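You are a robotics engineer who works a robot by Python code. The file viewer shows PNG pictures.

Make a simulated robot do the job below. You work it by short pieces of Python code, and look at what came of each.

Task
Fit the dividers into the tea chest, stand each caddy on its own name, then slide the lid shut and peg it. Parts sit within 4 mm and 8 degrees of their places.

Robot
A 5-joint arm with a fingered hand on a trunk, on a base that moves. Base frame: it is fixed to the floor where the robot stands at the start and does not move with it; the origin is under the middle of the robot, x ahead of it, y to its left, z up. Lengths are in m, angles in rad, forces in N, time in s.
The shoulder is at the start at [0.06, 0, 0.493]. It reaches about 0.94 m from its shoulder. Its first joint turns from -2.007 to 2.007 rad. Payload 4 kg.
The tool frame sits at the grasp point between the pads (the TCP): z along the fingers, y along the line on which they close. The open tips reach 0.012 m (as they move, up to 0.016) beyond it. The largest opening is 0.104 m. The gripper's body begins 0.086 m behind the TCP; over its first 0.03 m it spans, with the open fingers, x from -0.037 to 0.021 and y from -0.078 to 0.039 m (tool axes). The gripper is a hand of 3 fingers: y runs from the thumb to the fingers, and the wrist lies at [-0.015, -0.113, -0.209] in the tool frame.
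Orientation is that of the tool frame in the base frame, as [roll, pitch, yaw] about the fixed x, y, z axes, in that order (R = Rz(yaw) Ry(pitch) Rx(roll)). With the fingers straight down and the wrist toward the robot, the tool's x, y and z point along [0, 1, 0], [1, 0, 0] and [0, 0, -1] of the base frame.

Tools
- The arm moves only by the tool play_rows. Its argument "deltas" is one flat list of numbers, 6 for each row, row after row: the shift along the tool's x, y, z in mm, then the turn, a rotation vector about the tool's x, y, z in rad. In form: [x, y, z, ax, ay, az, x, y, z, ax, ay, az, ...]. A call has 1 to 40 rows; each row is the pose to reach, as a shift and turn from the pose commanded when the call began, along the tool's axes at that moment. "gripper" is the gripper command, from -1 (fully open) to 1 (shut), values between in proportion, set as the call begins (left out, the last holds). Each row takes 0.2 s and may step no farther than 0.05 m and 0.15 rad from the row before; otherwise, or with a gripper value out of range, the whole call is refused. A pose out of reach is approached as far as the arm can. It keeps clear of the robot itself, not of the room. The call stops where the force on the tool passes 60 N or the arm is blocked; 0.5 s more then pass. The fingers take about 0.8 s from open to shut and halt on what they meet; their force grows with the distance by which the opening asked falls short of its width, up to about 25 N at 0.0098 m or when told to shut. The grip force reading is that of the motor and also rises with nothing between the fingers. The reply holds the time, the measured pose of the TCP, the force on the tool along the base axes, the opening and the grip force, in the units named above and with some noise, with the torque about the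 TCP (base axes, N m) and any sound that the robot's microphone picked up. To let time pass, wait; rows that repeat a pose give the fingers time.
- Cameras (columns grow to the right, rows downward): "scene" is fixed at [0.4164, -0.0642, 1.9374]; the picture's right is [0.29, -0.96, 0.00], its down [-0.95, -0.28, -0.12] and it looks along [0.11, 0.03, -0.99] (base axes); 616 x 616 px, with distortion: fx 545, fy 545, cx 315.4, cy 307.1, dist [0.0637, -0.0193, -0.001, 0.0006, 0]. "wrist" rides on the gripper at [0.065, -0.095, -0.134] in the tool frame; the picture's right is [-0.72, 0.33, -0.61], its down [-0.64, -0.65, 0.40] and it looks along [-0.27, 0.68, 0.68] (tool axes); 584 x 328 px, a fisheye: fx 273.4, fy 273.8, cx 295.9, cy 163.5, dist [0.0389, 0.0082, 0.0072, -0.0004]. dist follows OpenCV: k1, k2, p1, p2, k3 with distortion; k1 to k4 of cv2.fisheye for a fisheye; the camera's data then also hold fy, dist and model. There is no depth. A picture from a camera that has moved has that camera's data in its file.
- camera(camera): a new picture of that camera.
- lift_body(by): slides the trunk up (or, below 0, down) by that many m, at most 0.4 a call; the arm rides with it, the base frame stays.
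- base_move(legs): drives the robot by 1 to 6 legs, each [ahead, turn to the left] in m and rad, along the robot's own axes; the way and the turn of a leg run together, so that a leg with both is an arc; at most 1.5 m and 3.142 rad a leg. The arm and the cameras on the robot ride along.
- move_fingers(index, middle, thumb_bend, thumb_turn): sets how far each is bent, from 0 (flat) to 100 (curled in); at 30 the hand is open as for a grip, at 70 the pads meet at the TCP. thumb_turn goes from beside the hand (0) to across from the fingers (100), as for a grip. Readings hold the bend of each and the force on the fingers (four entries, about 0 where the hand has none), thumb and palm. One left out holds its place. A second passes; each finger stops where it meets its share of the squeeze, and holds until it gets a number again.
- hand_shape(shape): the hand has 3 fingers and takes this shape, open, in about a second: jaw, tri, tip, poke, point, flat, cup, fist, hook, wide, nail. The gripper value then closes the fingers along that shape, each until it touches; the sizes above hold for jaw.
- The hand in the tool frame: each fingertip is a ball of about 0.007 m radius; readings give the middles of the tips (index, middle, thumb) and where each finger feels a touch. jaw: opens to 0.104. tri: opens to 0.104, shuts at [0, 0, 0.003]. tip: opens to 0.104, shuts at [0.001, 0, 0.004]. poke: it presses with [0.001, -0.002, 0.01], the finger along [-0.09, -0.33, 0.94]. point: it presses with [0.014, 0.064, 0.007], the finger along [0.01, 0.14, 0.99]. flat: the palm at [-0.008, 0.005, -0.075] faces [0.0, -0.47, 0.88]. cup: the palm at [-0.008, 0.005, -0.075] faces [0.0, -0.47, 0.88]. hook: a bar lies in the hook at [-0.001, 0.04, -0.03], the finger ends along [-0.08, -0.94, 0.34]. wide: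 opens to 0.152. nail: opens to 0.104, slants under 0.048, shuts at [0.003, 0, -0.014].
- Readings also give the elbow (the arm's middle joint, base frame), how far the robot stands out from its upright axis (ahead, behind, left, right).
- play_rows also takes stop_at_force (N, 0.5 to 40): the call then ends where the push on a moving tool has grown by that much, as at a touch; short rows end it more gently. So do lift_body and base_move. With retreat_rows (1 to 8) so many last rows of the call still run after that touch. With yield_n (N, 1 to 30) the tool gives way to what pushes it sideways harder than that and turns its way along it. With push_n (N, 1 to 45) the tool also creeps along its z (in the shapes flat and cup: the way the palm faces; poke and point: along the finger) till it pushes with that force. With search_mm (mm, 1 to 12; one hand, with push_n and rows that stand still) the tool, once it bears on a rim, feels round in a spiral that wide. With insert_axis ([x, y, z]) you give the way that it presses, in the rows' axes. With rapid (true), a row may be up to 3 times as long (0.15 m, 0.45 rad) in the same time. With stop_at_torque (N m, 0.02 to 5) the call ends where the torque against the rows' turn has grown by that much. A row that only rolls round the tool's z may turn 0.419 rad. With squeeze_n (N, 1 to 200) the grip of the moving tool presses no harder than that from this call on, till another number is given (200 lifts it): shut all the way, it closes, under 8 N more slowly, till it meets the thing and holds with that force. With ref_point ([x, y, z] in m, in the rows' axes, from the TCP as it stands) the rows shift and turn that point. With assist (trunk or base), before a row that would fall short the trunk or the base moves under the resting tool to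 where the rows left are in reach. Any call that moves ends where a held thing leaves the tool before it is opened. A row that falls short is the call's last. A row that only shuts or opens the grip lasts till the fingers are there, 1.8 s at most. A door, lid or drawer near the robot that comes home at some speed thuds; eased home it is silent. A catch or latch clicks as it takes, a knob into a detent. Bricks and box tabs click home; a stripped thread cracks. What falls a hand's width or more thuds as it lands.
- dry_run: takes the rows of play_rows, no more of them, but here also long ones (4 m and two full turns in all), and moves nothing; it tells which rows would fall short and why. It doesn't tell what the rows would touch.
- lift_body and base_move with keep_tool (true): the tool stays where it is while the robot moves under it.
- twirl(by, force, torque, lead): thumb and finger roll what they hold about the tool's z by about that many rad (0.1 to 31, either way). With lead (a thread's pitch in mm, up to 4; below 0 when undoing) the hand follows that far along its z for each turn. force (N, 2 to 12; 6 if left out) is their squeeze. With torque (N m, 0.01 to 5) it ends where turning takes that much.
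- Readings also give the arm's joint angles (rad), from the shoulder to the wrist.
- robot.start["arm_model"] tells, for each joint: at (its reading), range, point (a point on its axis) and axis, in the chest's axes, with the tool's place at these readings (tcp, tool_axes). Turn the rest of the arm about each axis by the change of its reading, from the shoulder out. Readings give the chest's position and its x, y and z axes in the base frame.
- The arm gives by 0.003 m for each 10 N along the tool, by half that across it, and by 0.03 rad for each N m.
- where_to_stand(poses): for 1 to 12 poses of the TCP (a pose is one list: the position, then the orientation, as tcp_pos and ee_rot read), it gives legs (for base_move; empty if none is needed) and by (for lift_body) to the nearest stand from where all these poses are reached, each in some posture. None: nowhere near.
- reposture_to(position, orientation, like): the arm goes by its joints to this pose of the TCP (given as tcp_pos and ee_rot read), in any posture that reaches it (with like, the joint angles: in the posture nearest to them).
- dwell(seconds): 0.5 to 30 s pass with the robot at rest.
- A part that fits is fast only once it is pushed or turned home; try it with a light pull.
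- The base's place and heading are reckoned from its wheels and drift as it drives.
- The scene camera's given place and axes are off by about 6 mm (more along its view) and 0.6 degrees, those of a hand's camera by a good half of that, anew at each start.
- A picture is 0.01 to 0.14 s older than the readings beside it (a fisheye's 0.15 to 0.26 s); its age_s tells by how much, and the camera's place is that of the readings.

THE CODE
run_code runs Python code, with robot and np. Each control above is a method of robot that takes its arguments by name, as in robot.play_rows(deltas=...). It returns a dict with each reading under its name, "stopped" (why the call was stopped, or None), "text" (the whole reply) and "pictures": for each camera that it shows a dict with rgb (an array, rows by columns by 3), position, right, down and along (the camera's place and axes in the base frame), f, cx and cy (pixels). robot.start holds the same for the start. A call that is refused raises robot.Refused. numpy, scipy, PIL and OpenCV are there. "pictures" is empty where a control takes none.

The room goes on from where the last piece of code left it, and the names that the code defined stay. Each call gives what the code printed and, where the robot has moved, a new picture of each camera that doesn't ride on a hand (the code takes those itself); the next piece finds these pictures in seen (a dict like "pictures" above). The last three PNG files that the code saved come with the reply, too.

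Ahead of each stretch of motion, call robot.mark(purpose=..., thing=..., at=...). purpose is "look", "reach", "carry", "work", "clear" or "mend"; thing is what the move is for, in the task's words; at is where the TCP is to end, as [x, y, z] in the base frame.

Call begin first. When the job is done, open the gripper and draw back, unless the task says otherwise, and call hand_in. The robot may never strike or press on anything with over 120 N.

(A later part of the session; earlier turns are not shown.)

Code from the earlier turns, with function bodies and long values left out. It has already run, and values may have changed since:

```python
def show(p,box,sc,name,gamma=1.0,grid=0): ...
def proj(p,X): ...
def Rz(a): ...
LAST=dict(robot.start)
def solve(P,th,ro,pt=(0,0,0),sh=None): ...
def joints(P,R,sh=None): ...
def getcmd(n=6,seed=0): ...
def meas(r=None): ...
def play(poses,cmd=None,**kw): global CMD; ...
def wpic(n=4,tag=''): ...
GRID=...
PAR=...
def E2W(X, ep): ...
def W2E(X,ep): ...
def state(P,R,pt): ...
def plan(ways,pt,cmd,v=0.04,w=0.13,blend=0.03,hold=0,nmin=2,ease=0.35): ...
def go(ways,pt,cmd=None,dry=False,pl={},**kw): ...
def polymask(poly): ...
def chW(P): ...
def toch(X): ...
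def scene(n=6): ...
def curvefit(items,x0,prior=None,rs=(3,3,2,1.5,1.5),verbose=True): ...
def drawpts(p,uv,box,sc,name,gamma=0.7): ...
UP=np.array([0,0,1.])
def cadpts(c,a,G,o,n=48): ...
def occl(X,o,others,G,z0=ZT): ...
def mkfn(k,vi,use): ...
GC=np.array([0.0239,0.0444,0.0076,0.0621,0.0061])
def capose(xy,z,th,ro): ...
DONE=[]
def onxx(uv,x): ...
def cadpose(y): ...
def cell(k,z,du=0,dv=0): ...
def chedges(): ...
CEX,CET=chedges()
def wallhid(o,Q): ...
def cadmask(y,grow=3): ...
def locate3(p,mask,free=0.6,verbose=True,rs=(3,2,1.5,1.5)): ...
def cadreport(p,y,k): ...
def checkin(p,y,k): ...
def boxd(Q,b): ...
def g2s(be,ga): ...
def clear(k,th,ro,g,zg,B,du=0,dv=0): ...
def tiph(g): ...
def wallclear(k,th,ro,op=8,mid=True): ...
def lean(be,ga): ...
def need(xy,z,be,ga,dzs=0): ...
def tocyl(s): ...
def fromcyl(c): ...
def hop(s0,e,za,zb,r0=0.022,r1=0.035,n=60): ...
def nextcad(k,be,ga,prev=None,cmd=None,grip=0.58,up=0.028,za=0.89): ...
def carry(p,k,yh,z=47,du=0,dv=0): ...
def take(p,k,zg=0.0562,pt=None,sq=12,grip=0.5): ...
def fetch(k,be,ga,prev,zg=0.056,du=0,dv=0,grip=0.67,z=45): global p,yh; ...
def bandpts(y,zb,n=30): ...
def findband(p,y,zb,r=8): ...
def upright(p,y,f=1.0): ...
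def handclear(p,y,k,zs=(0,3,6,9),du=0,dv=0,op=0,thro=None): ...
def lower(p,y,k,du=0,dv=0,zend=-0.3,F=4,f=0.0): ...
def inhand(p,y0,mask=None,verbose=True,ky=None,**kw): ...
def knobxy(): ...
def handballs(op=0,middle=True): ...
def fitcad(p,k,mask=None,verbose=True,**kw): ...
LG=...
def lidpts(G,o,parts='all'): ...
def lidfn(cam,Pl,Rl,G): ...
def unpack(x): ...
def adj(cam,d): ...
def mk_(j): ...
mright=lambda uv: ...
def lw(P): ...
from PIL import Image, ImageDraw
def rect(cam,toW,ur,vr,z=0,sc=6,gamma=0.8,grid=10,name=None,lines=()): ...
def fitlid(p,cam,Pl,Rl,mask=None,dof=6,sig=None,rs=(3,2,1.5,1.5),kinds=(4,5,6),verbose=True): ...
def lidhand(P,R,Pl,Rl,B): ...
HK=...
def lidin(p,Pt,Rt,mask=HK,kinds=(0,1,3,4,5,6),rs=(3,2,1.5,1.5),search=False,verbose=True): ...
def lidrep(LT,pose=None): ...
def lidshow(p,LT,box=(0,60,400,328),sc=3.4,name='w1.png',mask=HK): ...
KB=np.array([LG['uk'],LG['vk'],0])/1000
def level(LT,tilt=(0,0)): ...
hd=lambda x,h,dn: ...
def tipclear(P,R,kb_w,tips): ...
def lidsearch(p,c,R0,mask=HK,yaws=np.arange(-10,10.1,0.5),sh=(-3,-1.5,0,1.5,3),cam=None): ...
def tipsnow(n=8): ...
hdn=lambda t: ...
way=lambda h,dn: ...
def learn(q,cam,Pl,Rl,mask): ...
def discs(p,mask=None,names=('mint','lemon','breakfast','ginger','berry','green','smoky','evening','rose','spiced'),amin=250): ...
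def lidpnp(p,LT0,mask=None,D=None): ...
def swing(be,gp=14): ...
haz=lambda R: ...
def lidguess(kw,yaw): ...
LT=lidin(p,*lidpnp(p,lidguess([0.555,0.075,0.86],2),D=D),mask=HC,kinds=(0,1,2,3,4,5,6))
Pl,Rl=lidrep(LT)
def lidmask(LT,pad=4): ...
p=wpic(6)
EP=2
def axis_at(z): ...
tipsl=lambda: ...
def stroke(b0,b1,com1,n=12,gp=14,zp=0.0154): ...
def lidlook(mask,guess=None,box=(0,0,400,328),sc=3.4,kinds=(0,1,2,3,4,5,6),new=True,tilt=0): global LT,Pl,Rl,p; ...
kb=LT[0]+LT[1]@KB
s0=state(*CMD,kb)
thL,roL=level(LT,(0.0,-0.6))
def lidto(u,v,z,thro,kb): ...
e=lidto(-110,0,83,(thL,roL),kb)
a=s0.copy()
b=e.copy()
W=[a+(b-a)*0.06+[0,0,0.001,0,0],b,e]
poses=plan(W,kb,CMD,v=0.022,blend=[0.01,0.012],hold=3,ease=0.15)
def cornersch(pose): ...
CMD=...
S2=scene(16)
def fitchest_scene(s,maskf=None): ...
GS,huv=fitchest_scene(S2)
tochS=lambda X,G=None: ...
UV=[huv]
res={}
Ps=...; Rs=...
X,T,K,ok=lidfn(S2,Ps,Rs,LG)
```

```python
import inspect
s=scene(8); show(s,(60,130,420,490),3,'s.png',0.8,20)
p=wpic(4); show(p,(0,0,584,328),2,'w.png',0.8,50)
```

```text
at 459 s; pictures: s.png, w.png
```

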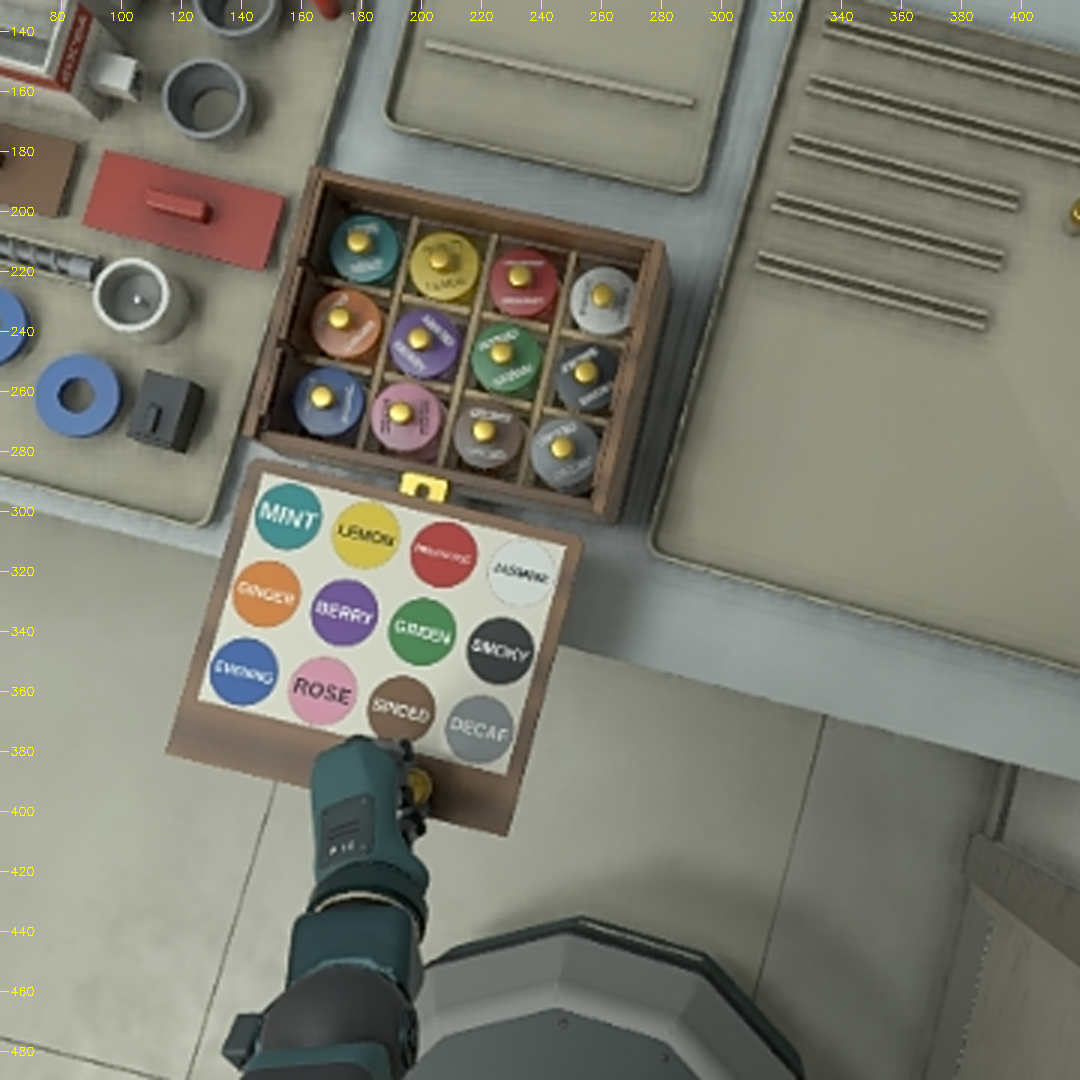

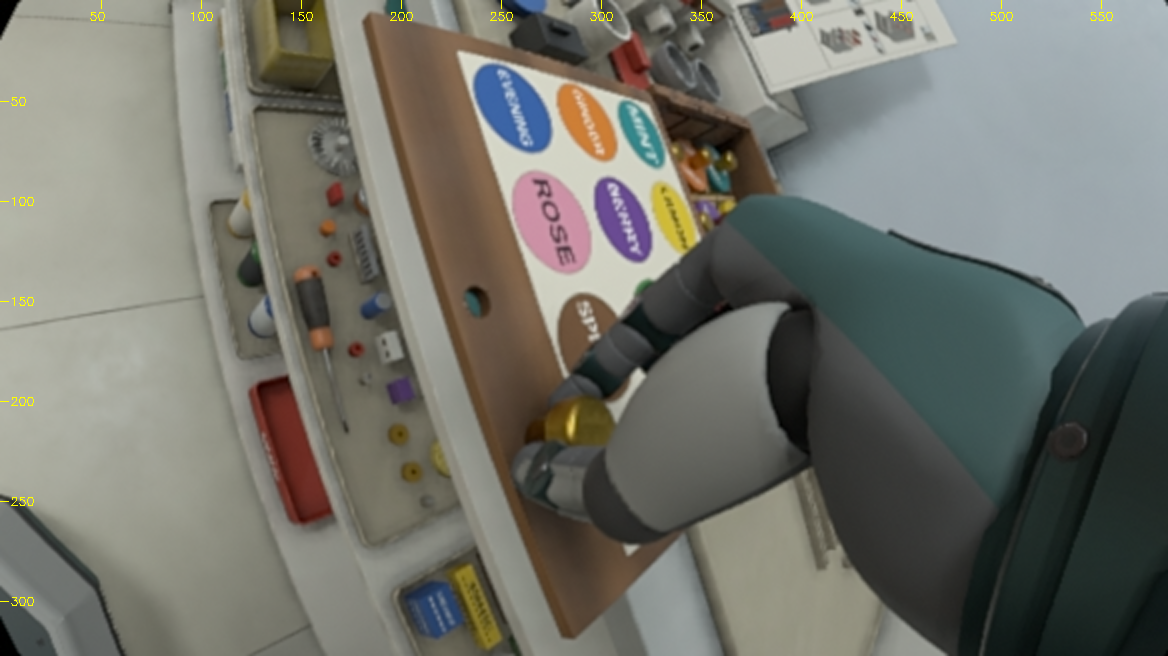

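```python
CMD=getcmd()[:2]
lidlook(HK)
print(cornersch(CMD))
s=scene(10)
armS=polymask([(160,372),(205,372),(205,616),(120,616)])
Pls,Rls=fitlid(s,s,Pl,Rl,mask=armS,kinds=(0,1,2,3,5,6),sig=[10,10,1,5,5,50])
print(np.round(tochS(Pls+np.array([[86.5,114.4,-6.8],[86.5,-114.4,-6.8],[LG['uk'],LG['vk'],0]])/1000@Rls.T),1), np.degrees(np.arctan2(Rls[1,0],Rls[0,0])))
print(LAST['wrist_force'],LAST['torque'])
```

```text
search (np.float64(0.5), 0, 1.5)
curvefit n [211] med 0.15
lid d [-2.2 -0.9  0.4] [ 0.1  -0.    0.49]
knob [0.3084 0.1437 0.8527] yaw 3.19 back up -0.07 left up -0.05 corners z (BL,BR,FL,FR) [852.3 852.5 852.6 852.8] knob in tool [-3.   1.  -5.1]
COM in chest [[-211.    2.   82.]]
[[-109.9  112.2   75.3]
 [-114.6 -111.8   75.5]
 [-295.5  -45.8   82.5]]
curvefit n [370] med 0.1
lid d [-0.  -0.7  0. ] [ 0.86  0.02 -0.34]
[[-107.3  113.7   77.1]
 [-113.9 -114.9   73.9]
 [-296.7  -45.2   81.7]] 2.8438541229037866
[-0.3, 0.8, -2.4] [-0.11, 0.16, 0.01]
at 459 s; pictures: scene, w1.png
```

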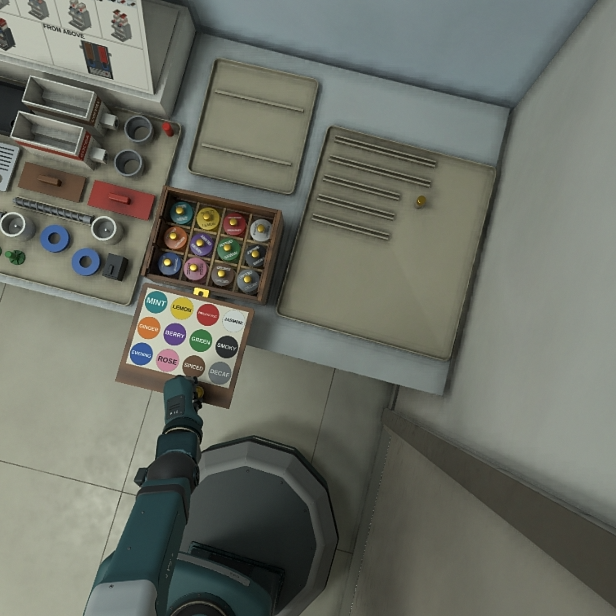

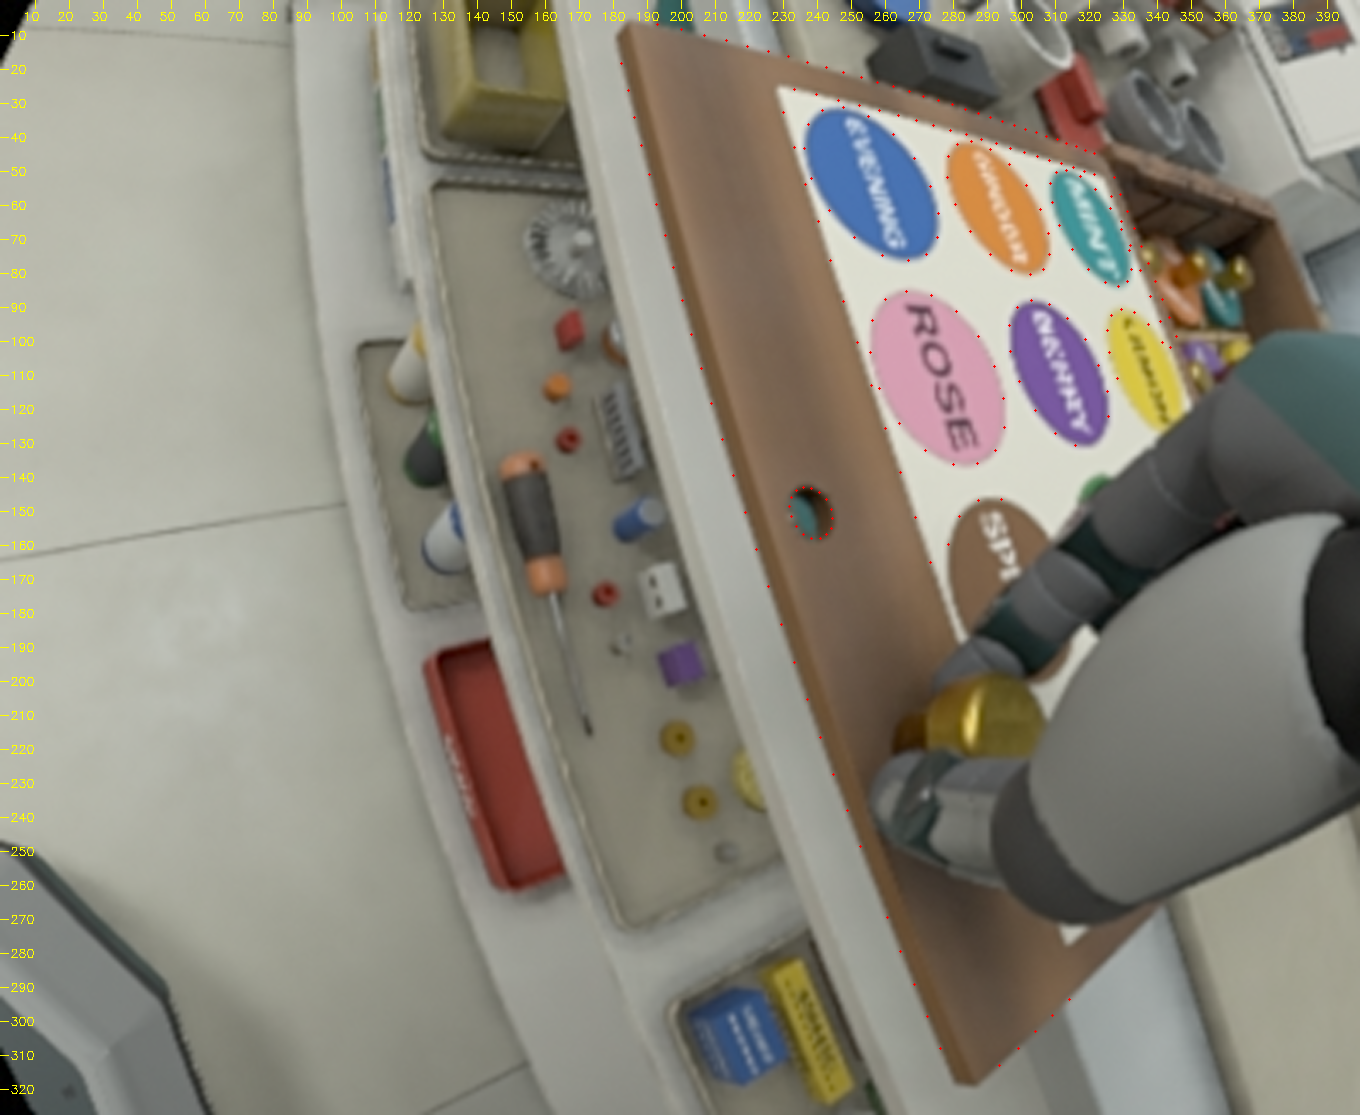

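```python
thro=(thL,roL)
w1=lidto(-101,0.7,80.3,thro,kb); w2=lidto(-87,0.7,79.8,thro,kb); w3=lidto(-85,0.7,77.2,thro,kb)
ps=go([w1,w2,w3],kb,cmd=CMD,dry=True,pl=dict(v=0.005,blend=0.003,hold=2))
for q in ps: print(cornersch(q).tolist())
robot.mark(purpose='carry',thing='lid',at=[float(v) for v in ps[-1][0]])
r=play(ps,CMD,stop_at_force=3.5)
if r['stopped']: CMD=getcmd()[:2]
lidlook(HK,box=(230,0,400,130),sc=8); print(cornersch(CMD))
```

```text
9 every row is in reach
fingertips at the last pose, as now bent (base frame): [[0.339, 0.159, 0.857], [0.323, 0.152, 0.919], [0.317, 0.144, 0.858]] {'az': np.float64(0.34847028613226316), 'th': np.float64(2.460035977579216), 'ro': np.float64(-0.3175659629478122), 'off': np.float64(-6.35367567411405e-17), 'r': np.float64(0.30856442096858244), 'dz': np.float64(0.025972695090830777), 'D': np.float64(0.30965558735142795)}
[[-107.7, 112.3, 74.9], [-112.6, -111.7, 75.1], [-293.5, -45.5, 82.1]]
[[-104.1, 112.5, 74.1], [-109.3, -111.4, 74.3], [-290.0, -45.1, 81.3]]
[[-99.3, 112.7, 73.4], [-104.9, -111.2, 73.6], [-285.5, -44.5, 80.6]]
[[-94.0, 112.7, 73.2], [-100.1, -111.2, 73.4], [-280.6, -44.1, 80.4]]
[[-89.1, 112.7, 73.0], [-95.6, -111.2, 73.2], [-276.0, -43.7, 80.2]]
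[[-85.6, 112.7, 71.8], [-92.4, -111.2, 72.0], [-272.7, -43.4, 79.0]]
[[-84.0, 112.7, 70.3], [-91.0, -111.2, 70.5], [-271.2, -43.3, 77.5]]
[[-84.0, 112.7, 70.3], [-91.0, -111.2, 70.5], [-271.2, -43.3, 77.5]]
[[-84.0, 112.7, 70.3], [-91.0, -111.2, 70.5], [-271.2, -43.3, 77.5]]
stop: None | t 460.5 tcp [0.3277, 0.151, 0.8613] [3.131, 0.201, 2.174] F [-1.3, -0.6, -1.8] T [-0.08, 0.1, 0.04] w 0.0135 gf 20.2
   bend [65.0, 100.0, 65.0, 100.0] ff [28.5, 0.0, 0.0, 0.0, 32.6, 0.0] tips [[0.0017, 0.0122, 0.0043], [-0.0078, -0.003, -0.0591], [0.0004, -0.014, 0.0031]] q [-0.351, 0.22, 0.0, 2.44, 0.0, -0.199, -0.321] chest [-0.1327, 0.0006, 1.0413]
    {'mean force': [-1.14, -0.79, -1.27], 'touch': [[0.0023, 0.0131, 0.0023], None, [0.0012, -0.0133, 0.003]], "joints allow a turn about the tool's z of": [0.0, 0.0]}
search (np.float64(5.0), 1.5, 0)
curvefit n [224] med 0.15
lid d [-0.3 -1.4  1. ] [0.55 0.47 0.61]
knob [0.3323 0.1479 0.8476] yaw 6.9 back up -0.69 left up 0.18 corners z (BL,BR,FL,FR) [845.9 845.2 848.3 847.6] knob in tool [-3.1  1.  -5. ]
COM in chest [[-190.   10.   77.]]
[[ -96.4  126.3   68.9]
 [ -86.6  -97.5   68.2]
 [-271.4  -43.3   77.4]]
at 461 s; pictures: scene, w1.png
```

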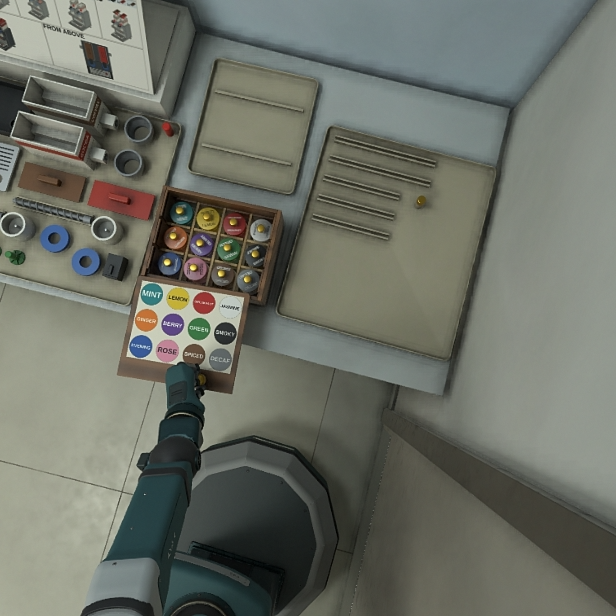

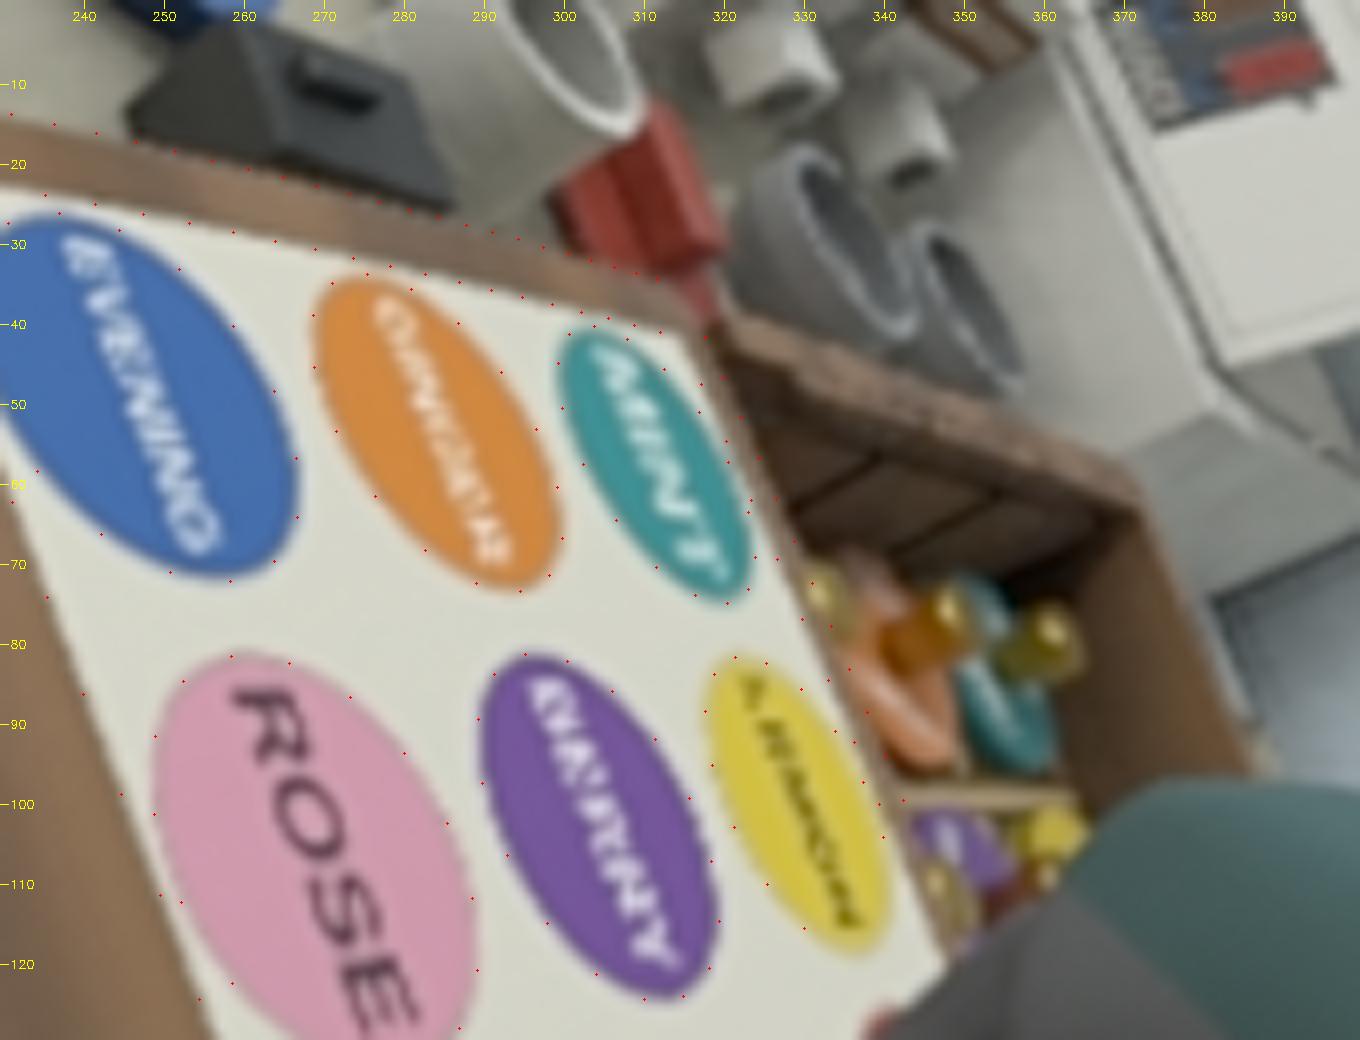

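```python
print(CMD[0],LAST['tcp_pos'],meas())
s2=scene(12)
armS=polymask([(160,358),(210,358),(205,616),(120,616)])
Pls,Rls=fitlid(s2,s2,Pl,Rl,mask=armS,kinds=(0,1,2,3,5,6),sig=[10,10,1,5,5,50])
print(np.round(tochS(Pls+np.array([[86.5,114.4,-6.8],[86.5,-114.4,-6.8],[LG['uk'],LG['vk'],0]])/1000@Rls.T),1), np.degrees(np.arctan2(Rls[1,0],Rls[0,0])))
a=show(s,(130,260,190,310),12,None,0.7,10); b=show(s2,(130,260,190,310),12,None,0.7,10)
c=show(s,(230,270,290,320),12,None,0.7,10); d=show(s2,(230,270,290,320),12,None,0.7,10)
Image.fromarray(np.vstack([np.hstack([a,c]),np.hstack([b,d])])).save('s.png')
p=wpic(12); p['cmd']=CMD
show(p,(295,20,365,80),18,'w.png',0.55,10)
```

```text
[0.3281 0.151  0.8601] [0.3277, 0.151, 0.8613] (array([0.3277, 0.151 , 0.8613]), array([[-0.5559,  0.8223,  0.122 ],
       [ 0.8069,  0.569 , -0.1584],
       [-0.1996,  0.0104, -0.9798]]))
curvefit n [372] med 0.12
lid d [-1.   0.8  0.4] [ 0.78 -0.04  0.29]
[[ -96.1  130.5   71. ]
 [ -85.3  -98.    67.2]
 [-272.8  -42.3   76.9]] 7.206589615738967
at 461 s; pictures: s.png, w.png
```

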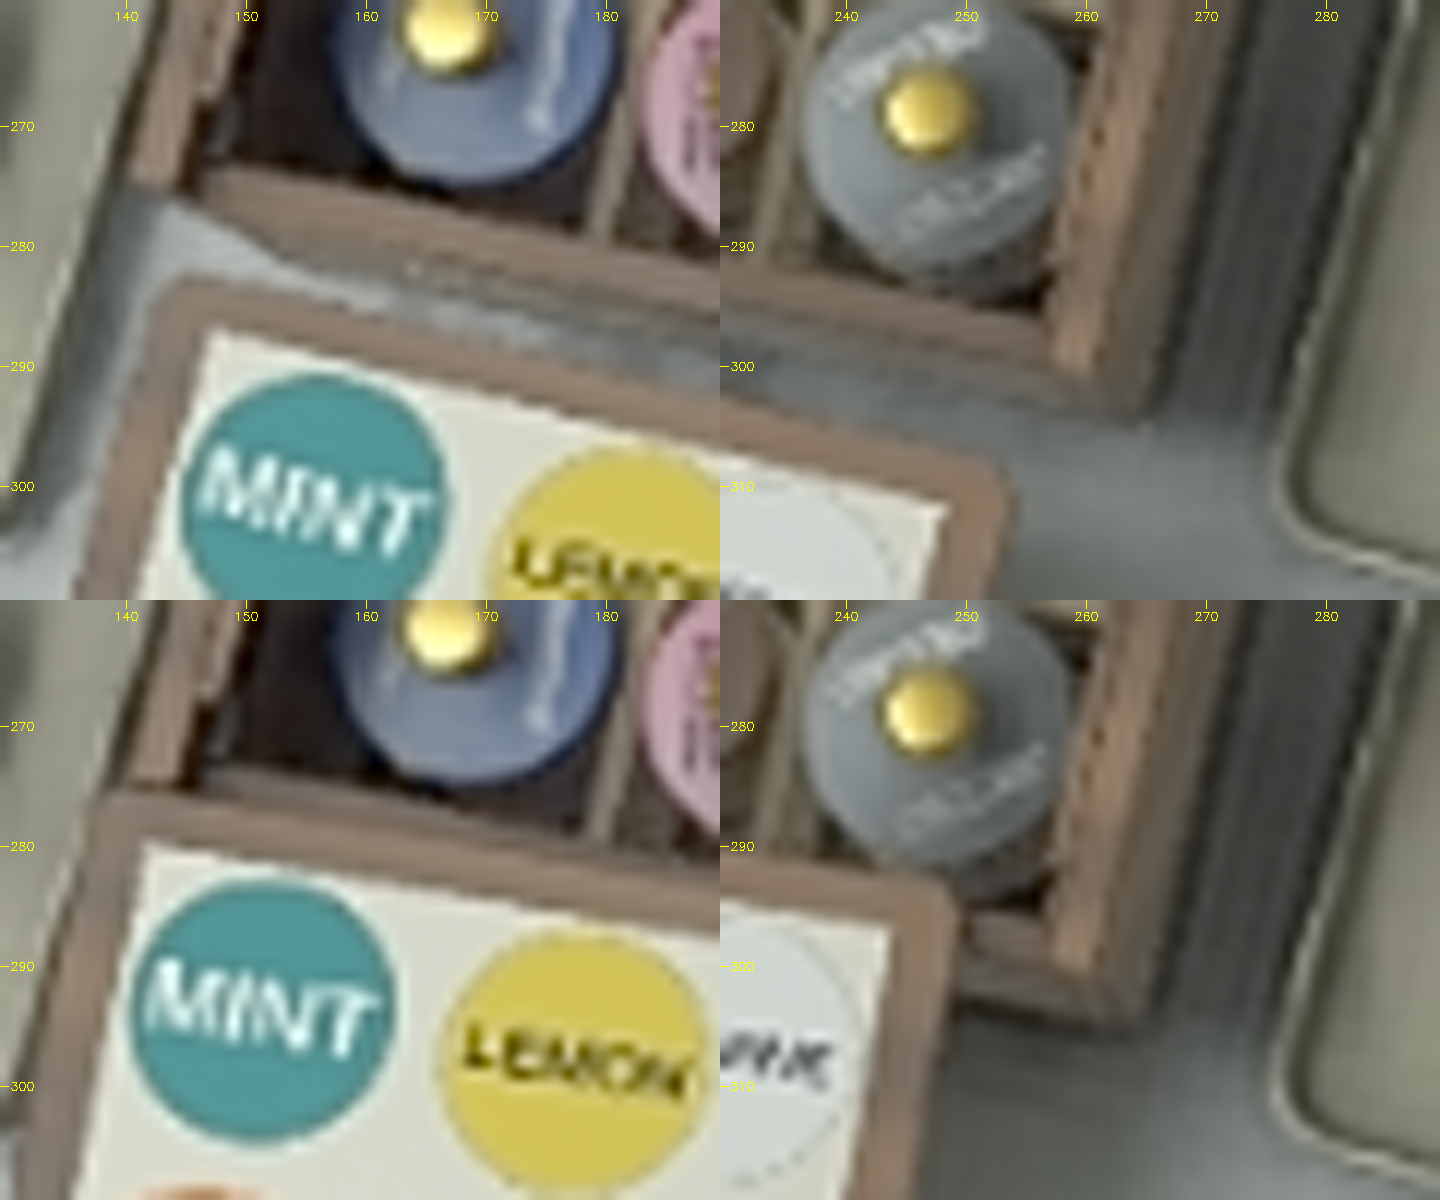

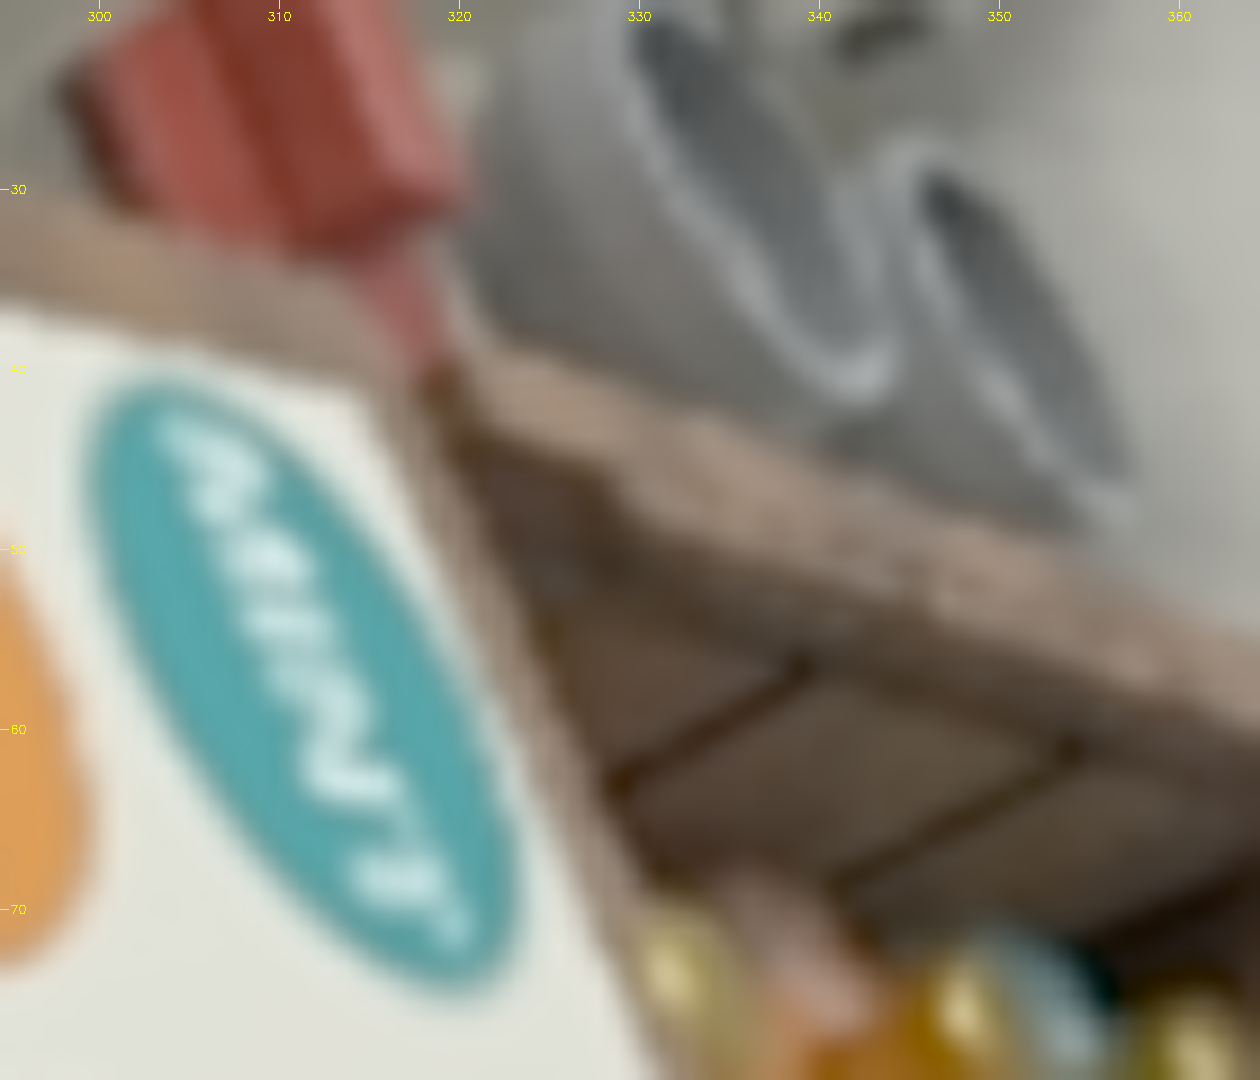

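```python
def lidmaskS(s,Pl,Rl,pad=5):
    c=np.array([(LG['u0']-pad,-114.4-pad,0),(LG['u0']-pad,114.4+pad,0),(86.5+pad,114.4+pad,0),(86.5+pad,-114.4-pad,0)]); return polymask([tuple(v) for v in proj(s,Pl+c/1000@Rl.T)])
G2,uv=fitchest_scene(s2,lidmaskS(s2,Pls,Rls)); print(G2,GS)
drawpts(s2,uv,(130,175,295,310),8,'s.png')
thro=level(LT,(0.3,0)); print(thro,thL,roL)
w2=lidto(-96.0,-1.5,78.5,thro,kb); st=state(*CMD,kb)
w1=st+(w2-st)*np.array([0.6,0.2,0.8,0.8,0.8])
ps=go([w1,w2],kb,cmd=CMD,dry=True,pl=dict(v=0.004,blend=0.003,hold=2))
print(cornersch(CMD).tolist())
for q in ps: print(cornersch(q).tolist())
```

```text
curvefit n [270] med 0.15
chest in scene: d mm [ 0.7 -0.1] deg 0.09
[0.6003 0.2118 0.7702 0.0782 0.0571] [0.6003 0.2118 0.7702 0.0784 0.0571]
(np.float64(2.4439487981563546), np.float64(-0.3283608306707776)) 2.4600359775792158 -0.31756596294781253
8 every row is in reach
fingertips at the last pose, as now bent (base frame): [[0.331, 0.145, 0.857], [0.315, 0.138, 0.919], [0.309, 0.128, 0.857]] {'az': np.float64(0.3263853367345738), 'th': np.float64(2.4439487981563546), 'ro': np.float64(-0.32836083067077737), 'off': np.float64(-3.7740419888674e-17), 'r': np.float64(0.2948316550115123), 'dz': np.float64(0.023855800204515054), 'D': np.float64(0.2957952061819548)}
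[[-96.4, 126.3, 68.9], [-86.6, -97.5, 68.2], [-271.4, -43.3, 77.4]]
[[-98.2, 125.9, 69.8], [-87.9, -97.8, 69.0], [-272.8, -44.2, 77.4]]
[[-100.8, 124.5, 70.8], [-90.0, -99.2, 70.4], [-275.0, -46.0, 77.5]]
[[-101.8, 120.7, 71.3], [-91.8, -103.1, 71.2], [-276.7, -49.1, 77.5]]
[[-101.8, 116.1, 71.5], [-93.3, -107.7, 71.4], [-277.8, -52.5, 77.5]]
[[-101.8, 112.5, 71.6], [-94.4, -111.4, 71.6], [-278.7, -55.3, 77.5]]
[[-101.8, 110.4, 71.7], [-95.1, -113.5, 71.7], [-279.2, -56.8, 77.5]]
[[-101.8, 110.4, 71.7], [-95.1, -113.5, 71.7], [-279.2, -56.8, 77.5]]
[[-101.8, 110.4, 71.7], [-95.1, -113.5, 71.7], [-279.2, -56.8, 77.5]]
at 461 s; pictures: scene, s.png
```

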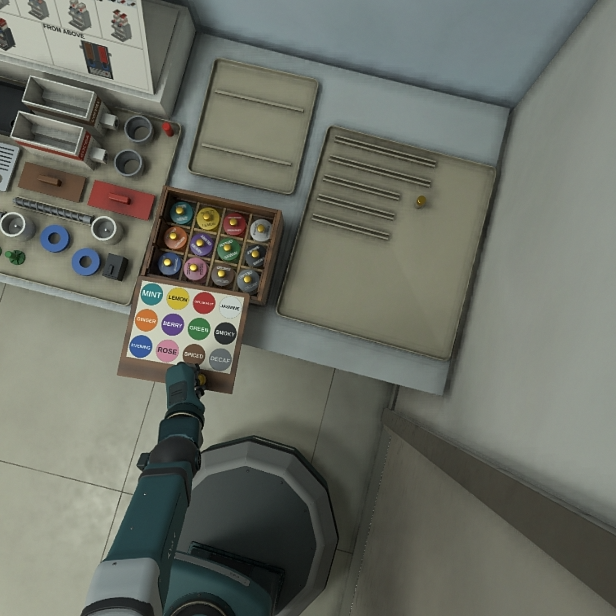

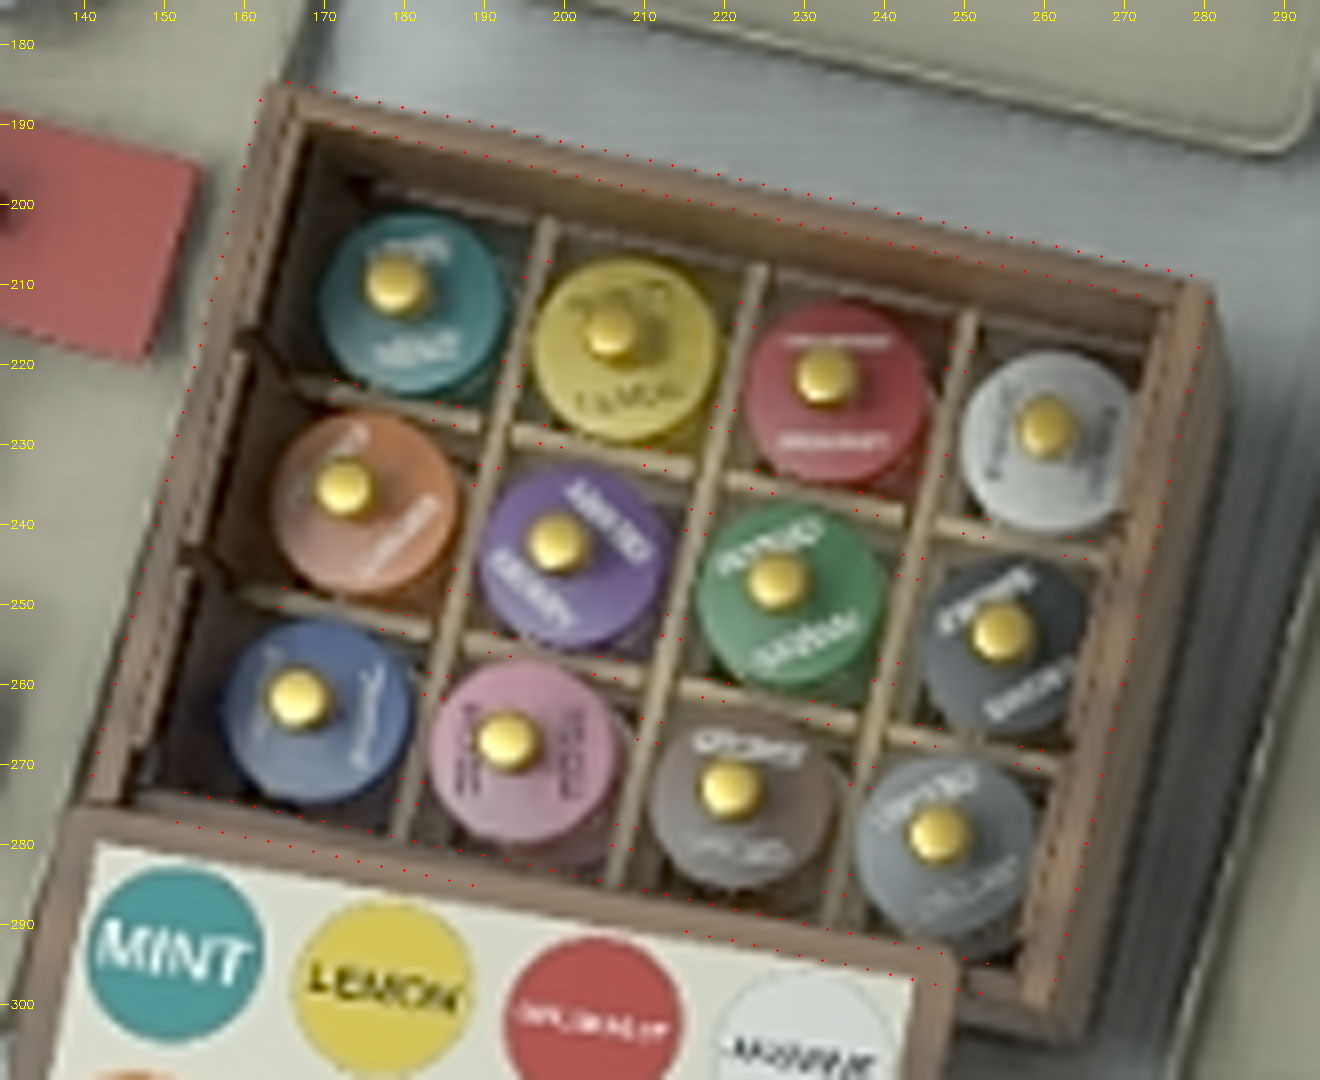

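```python
w2=lidto(-95.0,-3.5,78.5,thro,kb); st=state(*CMD,kb)
w1=st+(w2-st)*np.array([0.6,0.2,0.8,0.8,0.8])
ps=go([w1,w2],kb,cmd=CMD,dry=True,pl=dict(v=0.004,blend=0.003,hold=2))
robot.mark(purpose='mend',thing='lid',at=[float(v) for v in ps[-1][0]])
r=play(ps,CMD,stop_at_force=3.5)
if r['stopped']: CMD=getcmd()[:2]
def both(box=(230,0,400,130),sc=7):
    global s2,Pls,Rls
    lidlook(HK,box=box,sc=sc); print(cornersch(CMD).tolist())
    s2=scene(12); k=proj(s2,(Pl+Rl@KB)[None])[0]
    armS=polymask([(k[0]-42,k[1]-24),(k[0]+10,k[1]-24),(k[0]+10,616),(k[0]-90,616)])
    Pls,Rls=fitlid(s2,s2,Pl,Rl,mask=armS,kinds=(0,1,2,3,5,6),sig=[10,10,0.3,1,1,50])
    print('scene',np.round(tochS(Pls+np.array([[86.5,114.4,-5],[86.5,-114.4,-5],[LG['uk'],LG['vk'],0]])/1000@Rls.T),1).tolist(),'yaw rel',round(np.degrees(np.arctan2(Rls[1,0],Rls[0,0])-GS[3]),2))
both()
show(s2,(130,250,280,320),9,'s.png',0.7,10);
```

```text
8 every row is in reach
fingertips at the last pose, as now bent (base frame): [[0.332, 0.144, 0.857], [0.316, 0.136, 0.919], [0.31, 0.127, 0.857]] {'az': np.float64(0.3228022550234632), 'th': np.float64(2.4439487981563546), 'ro': np.float64(-0.3283608306707772), 'off': np.float64(-9.344171494899165e-17), 'r': np.float64(0.2952761659121058), 'dz': np.float64(0.023855800204515054), 'D': np.float64(0.2962382712600639)}
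stop: None | t 463.3 tcp [0.3209, 0.1358, 0.8619] [3.115, 0.21, 2.143] F [-1.2, 0.6, -1.6] T [-0.1, 0.12, 0.1] w 0.0135 gf 20.0
   bend [65.0, 100.0, 65.0, 100.0] ff [28.7, 0.0, 0.0, 0.0, 32.2, 0.0] tips [[0.0017, 0.0122, 0.0043], [-0.0078, -0.003, -0.0591], [0.001, -0.0135, 0.0033]] q [-0.319, 0.195, 0.0, 2.485, 0.0, -0.237, -0.326] chest [-0.1327, 0.0007, 1.0413]
    {'mean force': [-0.49, 0.74, -1.77], 'touch': [[0.0031, 0.0131, 0.0021], None, [0.0014, -0.0132, 0.0037]], "joints allow a turn about the tool's z of": [0.0, 0.0]}
search (np.float64(1.5), 3, 0)
curvefit n [221] med 0.16
lid d [-1.  -2.7  0.1] [0.26 0.52 1.45]
knob [0.3262 0.1329 0.8477] yaw 5.95 back up 0.09 left up 0.51 corners z (BL,BR,FL,FR) [849.4 847.4 849.1 847.1] knob in tool [-2.9  1.  -5. ]
COM in chest [[-197.   -6.   78.]]
[[-100.8, 108.9, 72.4], [-94.7, -115.0, 70.4], [-278.6, -57.8, 77.5]]
curvefit n [371] med 0.12
lid d [-0.2 -0.5  0. ] [ 1.09  0.   -0.28]
scene [[-98.5, 110.9, 76.6], [-93.8, -117.8, 70.2], [-279.9, -57.2, 76.3]] yaw rel 1.18
at 463 s; pictures: scene, w1.png, s.png
```

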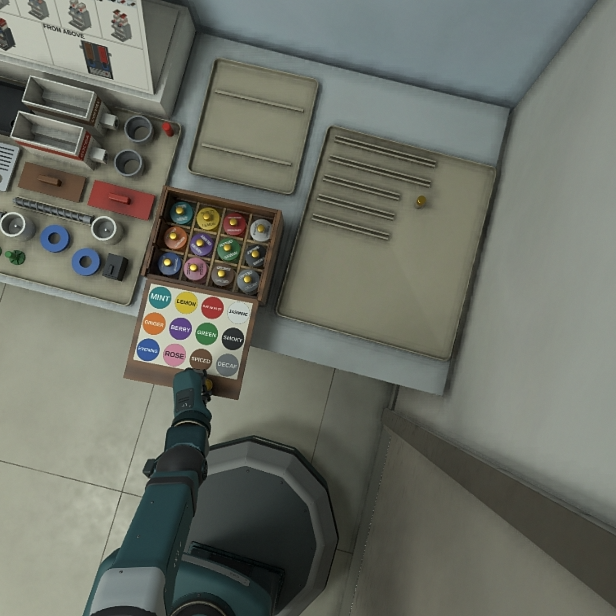

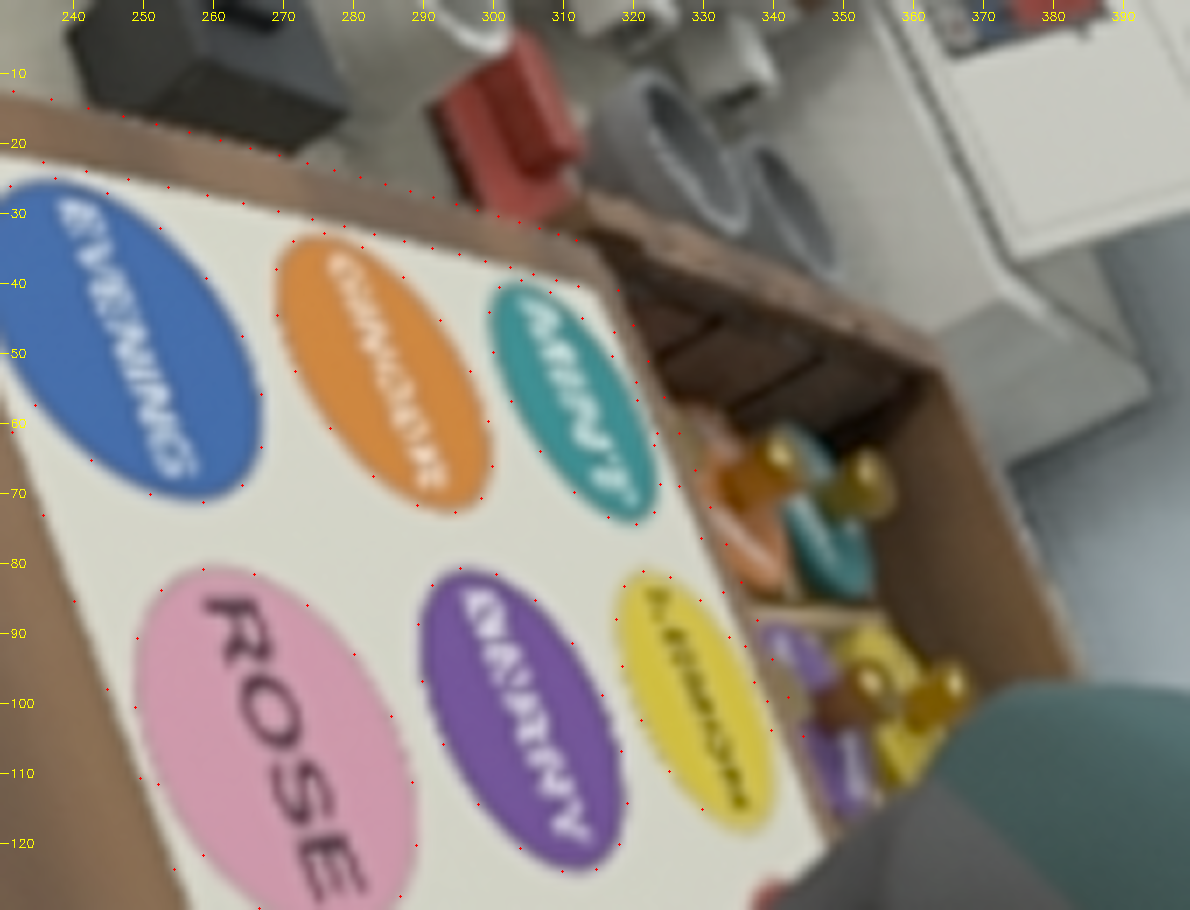

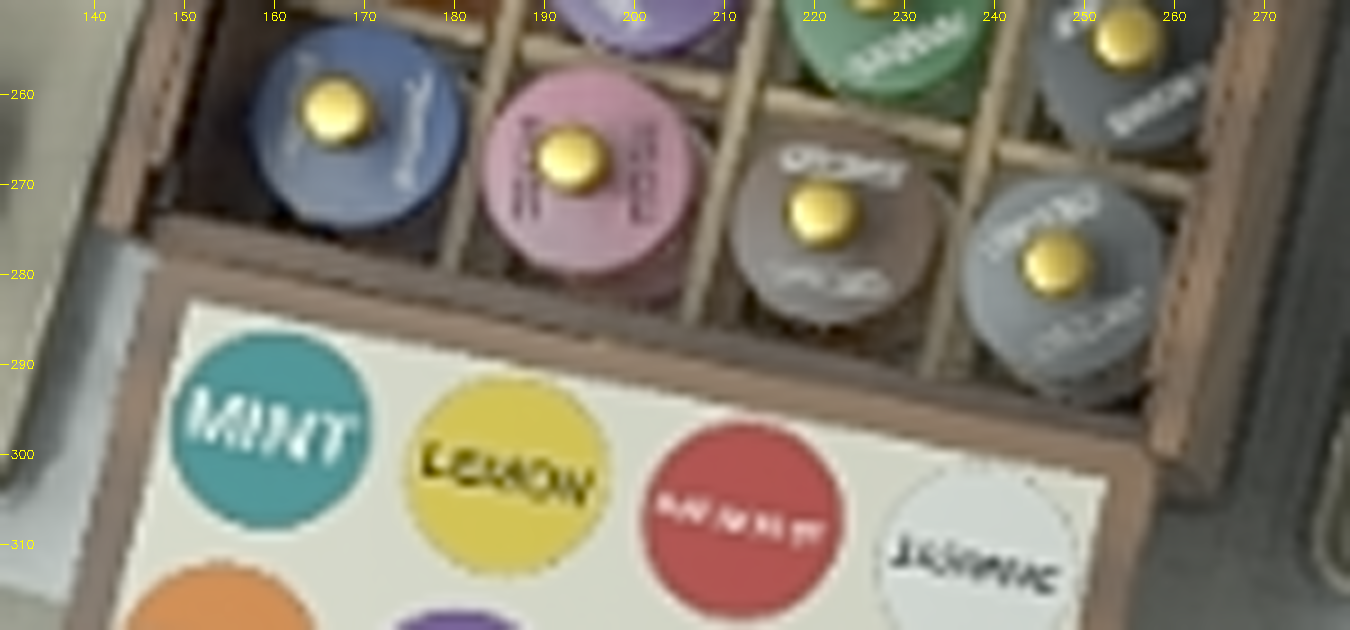

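```python
thro=level(LT,(-0.2,0)); print(thro)
w1=lidto(-93.0,-1.6,77.8,thro,kb); w2=lidto(-87,-1.5,77.3,thro,kb); w3=lidto(-85,-1.5,74.8,thro,kb)
ps=go([w1,w2,w3],kb,cmd=CMD,dry=True,pl=dict(v=0.003,blend=0.002,hold=2))
for q in ps: print(cornersch(q).tolist())
robot.mark(purpose='carry',thing='lid',at=[float(v) for v in ps[-1][0]])
r=play(ps,CMD,stop_at_force=3.5)
if r['stopped']: CMD=getcmd()[:2]
both()
show(s2,(130,250,280,320),9,'s.png',0.7,10);
```

```text
(np.float64(2.4508294608885763), np.float64(-0.3403728298080242))
8 every row is in reach
fingertips at the last pose, as now bent (base frame): [[0.342, 0.145, 0.855], [0.326, 0.138, 0.917], [0.321, 0.13, 0.855]] {'az': np.float64(0.31899774589217755), 'th': np.float64(2.4508294608885763), 'ro': np.float64(-0.34037282980802425), 'off': np.float64(4.917505054708948e-17), 'r': np.float64(0.3071004614325584), 'dz': np.float64(0.022697688850801256), 'D': np.float64(0.3079381082153654)}
[[-100.2, 109.5, 71.8], [-93.4, -114.4, 70.7], [-277.5, -57.9, 77.9]]
[[-98.9, 110.1, 71.1], [-91.2, -113.8, 70.9], [-275.4, -57.9, 78.3]]
[[-96.3, 110.3, 70.8], [-88.6, -113.6, 70.8], [-272.9, -57.7, 78.2]]
[[-93.7, 110.3, 70.2], [-86.1, -113.5, 70.2], [-270.4, -57.5, 77.7]]
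[[-92.0, 110.4, 68.9], [-84.6, -113.5, 68.9], [-268.8, -57.4, 76.4]]
[[-91.2, 110.4, 68.0], [-83.9, -113.5, 68.0], [-268.0, -57.3, 75.4]]
[[-91.2, 110.4, 68.0], [-83.9, -113.5, 68.0], [-268.0, -57.3, 75.4]]
[[-91.2, 110.4, 68.0], [-83.9, -113.5, 68.0], [-268.0, -57.3, 75.4]]
stop: stopped in row 3: the force on the tool changed by as much as was asked; the commanded pose now lies on the row's line, as far along as the tool got | t 464.5 tcp [0.3227, 0.1357, 0.8611] [3.122, 0.211, 2.153] F [-2.5, 1.4, -1.7] T [-0.09, 0.13, 0.14] w 0.0139 gf 19.2
   bend [66.0, 100.0, 64.0, 100.0] ff [28.6, 0.0, 0.0, 0.0, 33.8, 0.0] tips [[0.0017, 0.0122, 0.0043], [-0.0078, -0.003, -0.0591], [0.0017, -0.0136, 0.002]] q [-0.319, 0.197, 0.0, 2.478, 0.0, -0.227, -0.339] chest [-0.1326, 0.0008, 1.0413]
    {'touch': [[0.0021, 0.0133, 0.0025], None, [0.0018, -0.0135, 0.0047]], "joints allow a turn about the tool's z of": [0.0, 0.0], 'stopped in row 3': "the force on the tool changed by as much as was asked; the commanded pose now lies on the row's line, as far along as the tool got"}
search (np.float64(0.0), 0, 1.5)
curvefit n [219] med 0.15
lid d [-1.6 -0.9  0.3] [0.04 0.66 0.41]
knob [0.3261 0.1328 0.8486] yaw 5.96 back up -0.44 left up 0.66 corners z (BL,BR,FL,FR) [849.1 846.4 850.6 848. ] knob in tool [-2.6  0.7 -4.9]
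COM in chest [[-197.   -6.   78.]]
[[-101.0, 108.8, 72.1], [-94.9, -115.1, 69.5], [-278.7, -58.0, 78.4]]
curvefit n [372] med 0.12
lid d [ 0.1 -0.5 -0. ] [ 0.97  0.   -0.27]
scene [[-98.5, 110.8, 75.9], [-93.7, -117.8, 69.4], [-279.7, -57.3, 77.3]] yaw rel 1.2
at 464 s; pictures: scene, w1.png, s.png
```

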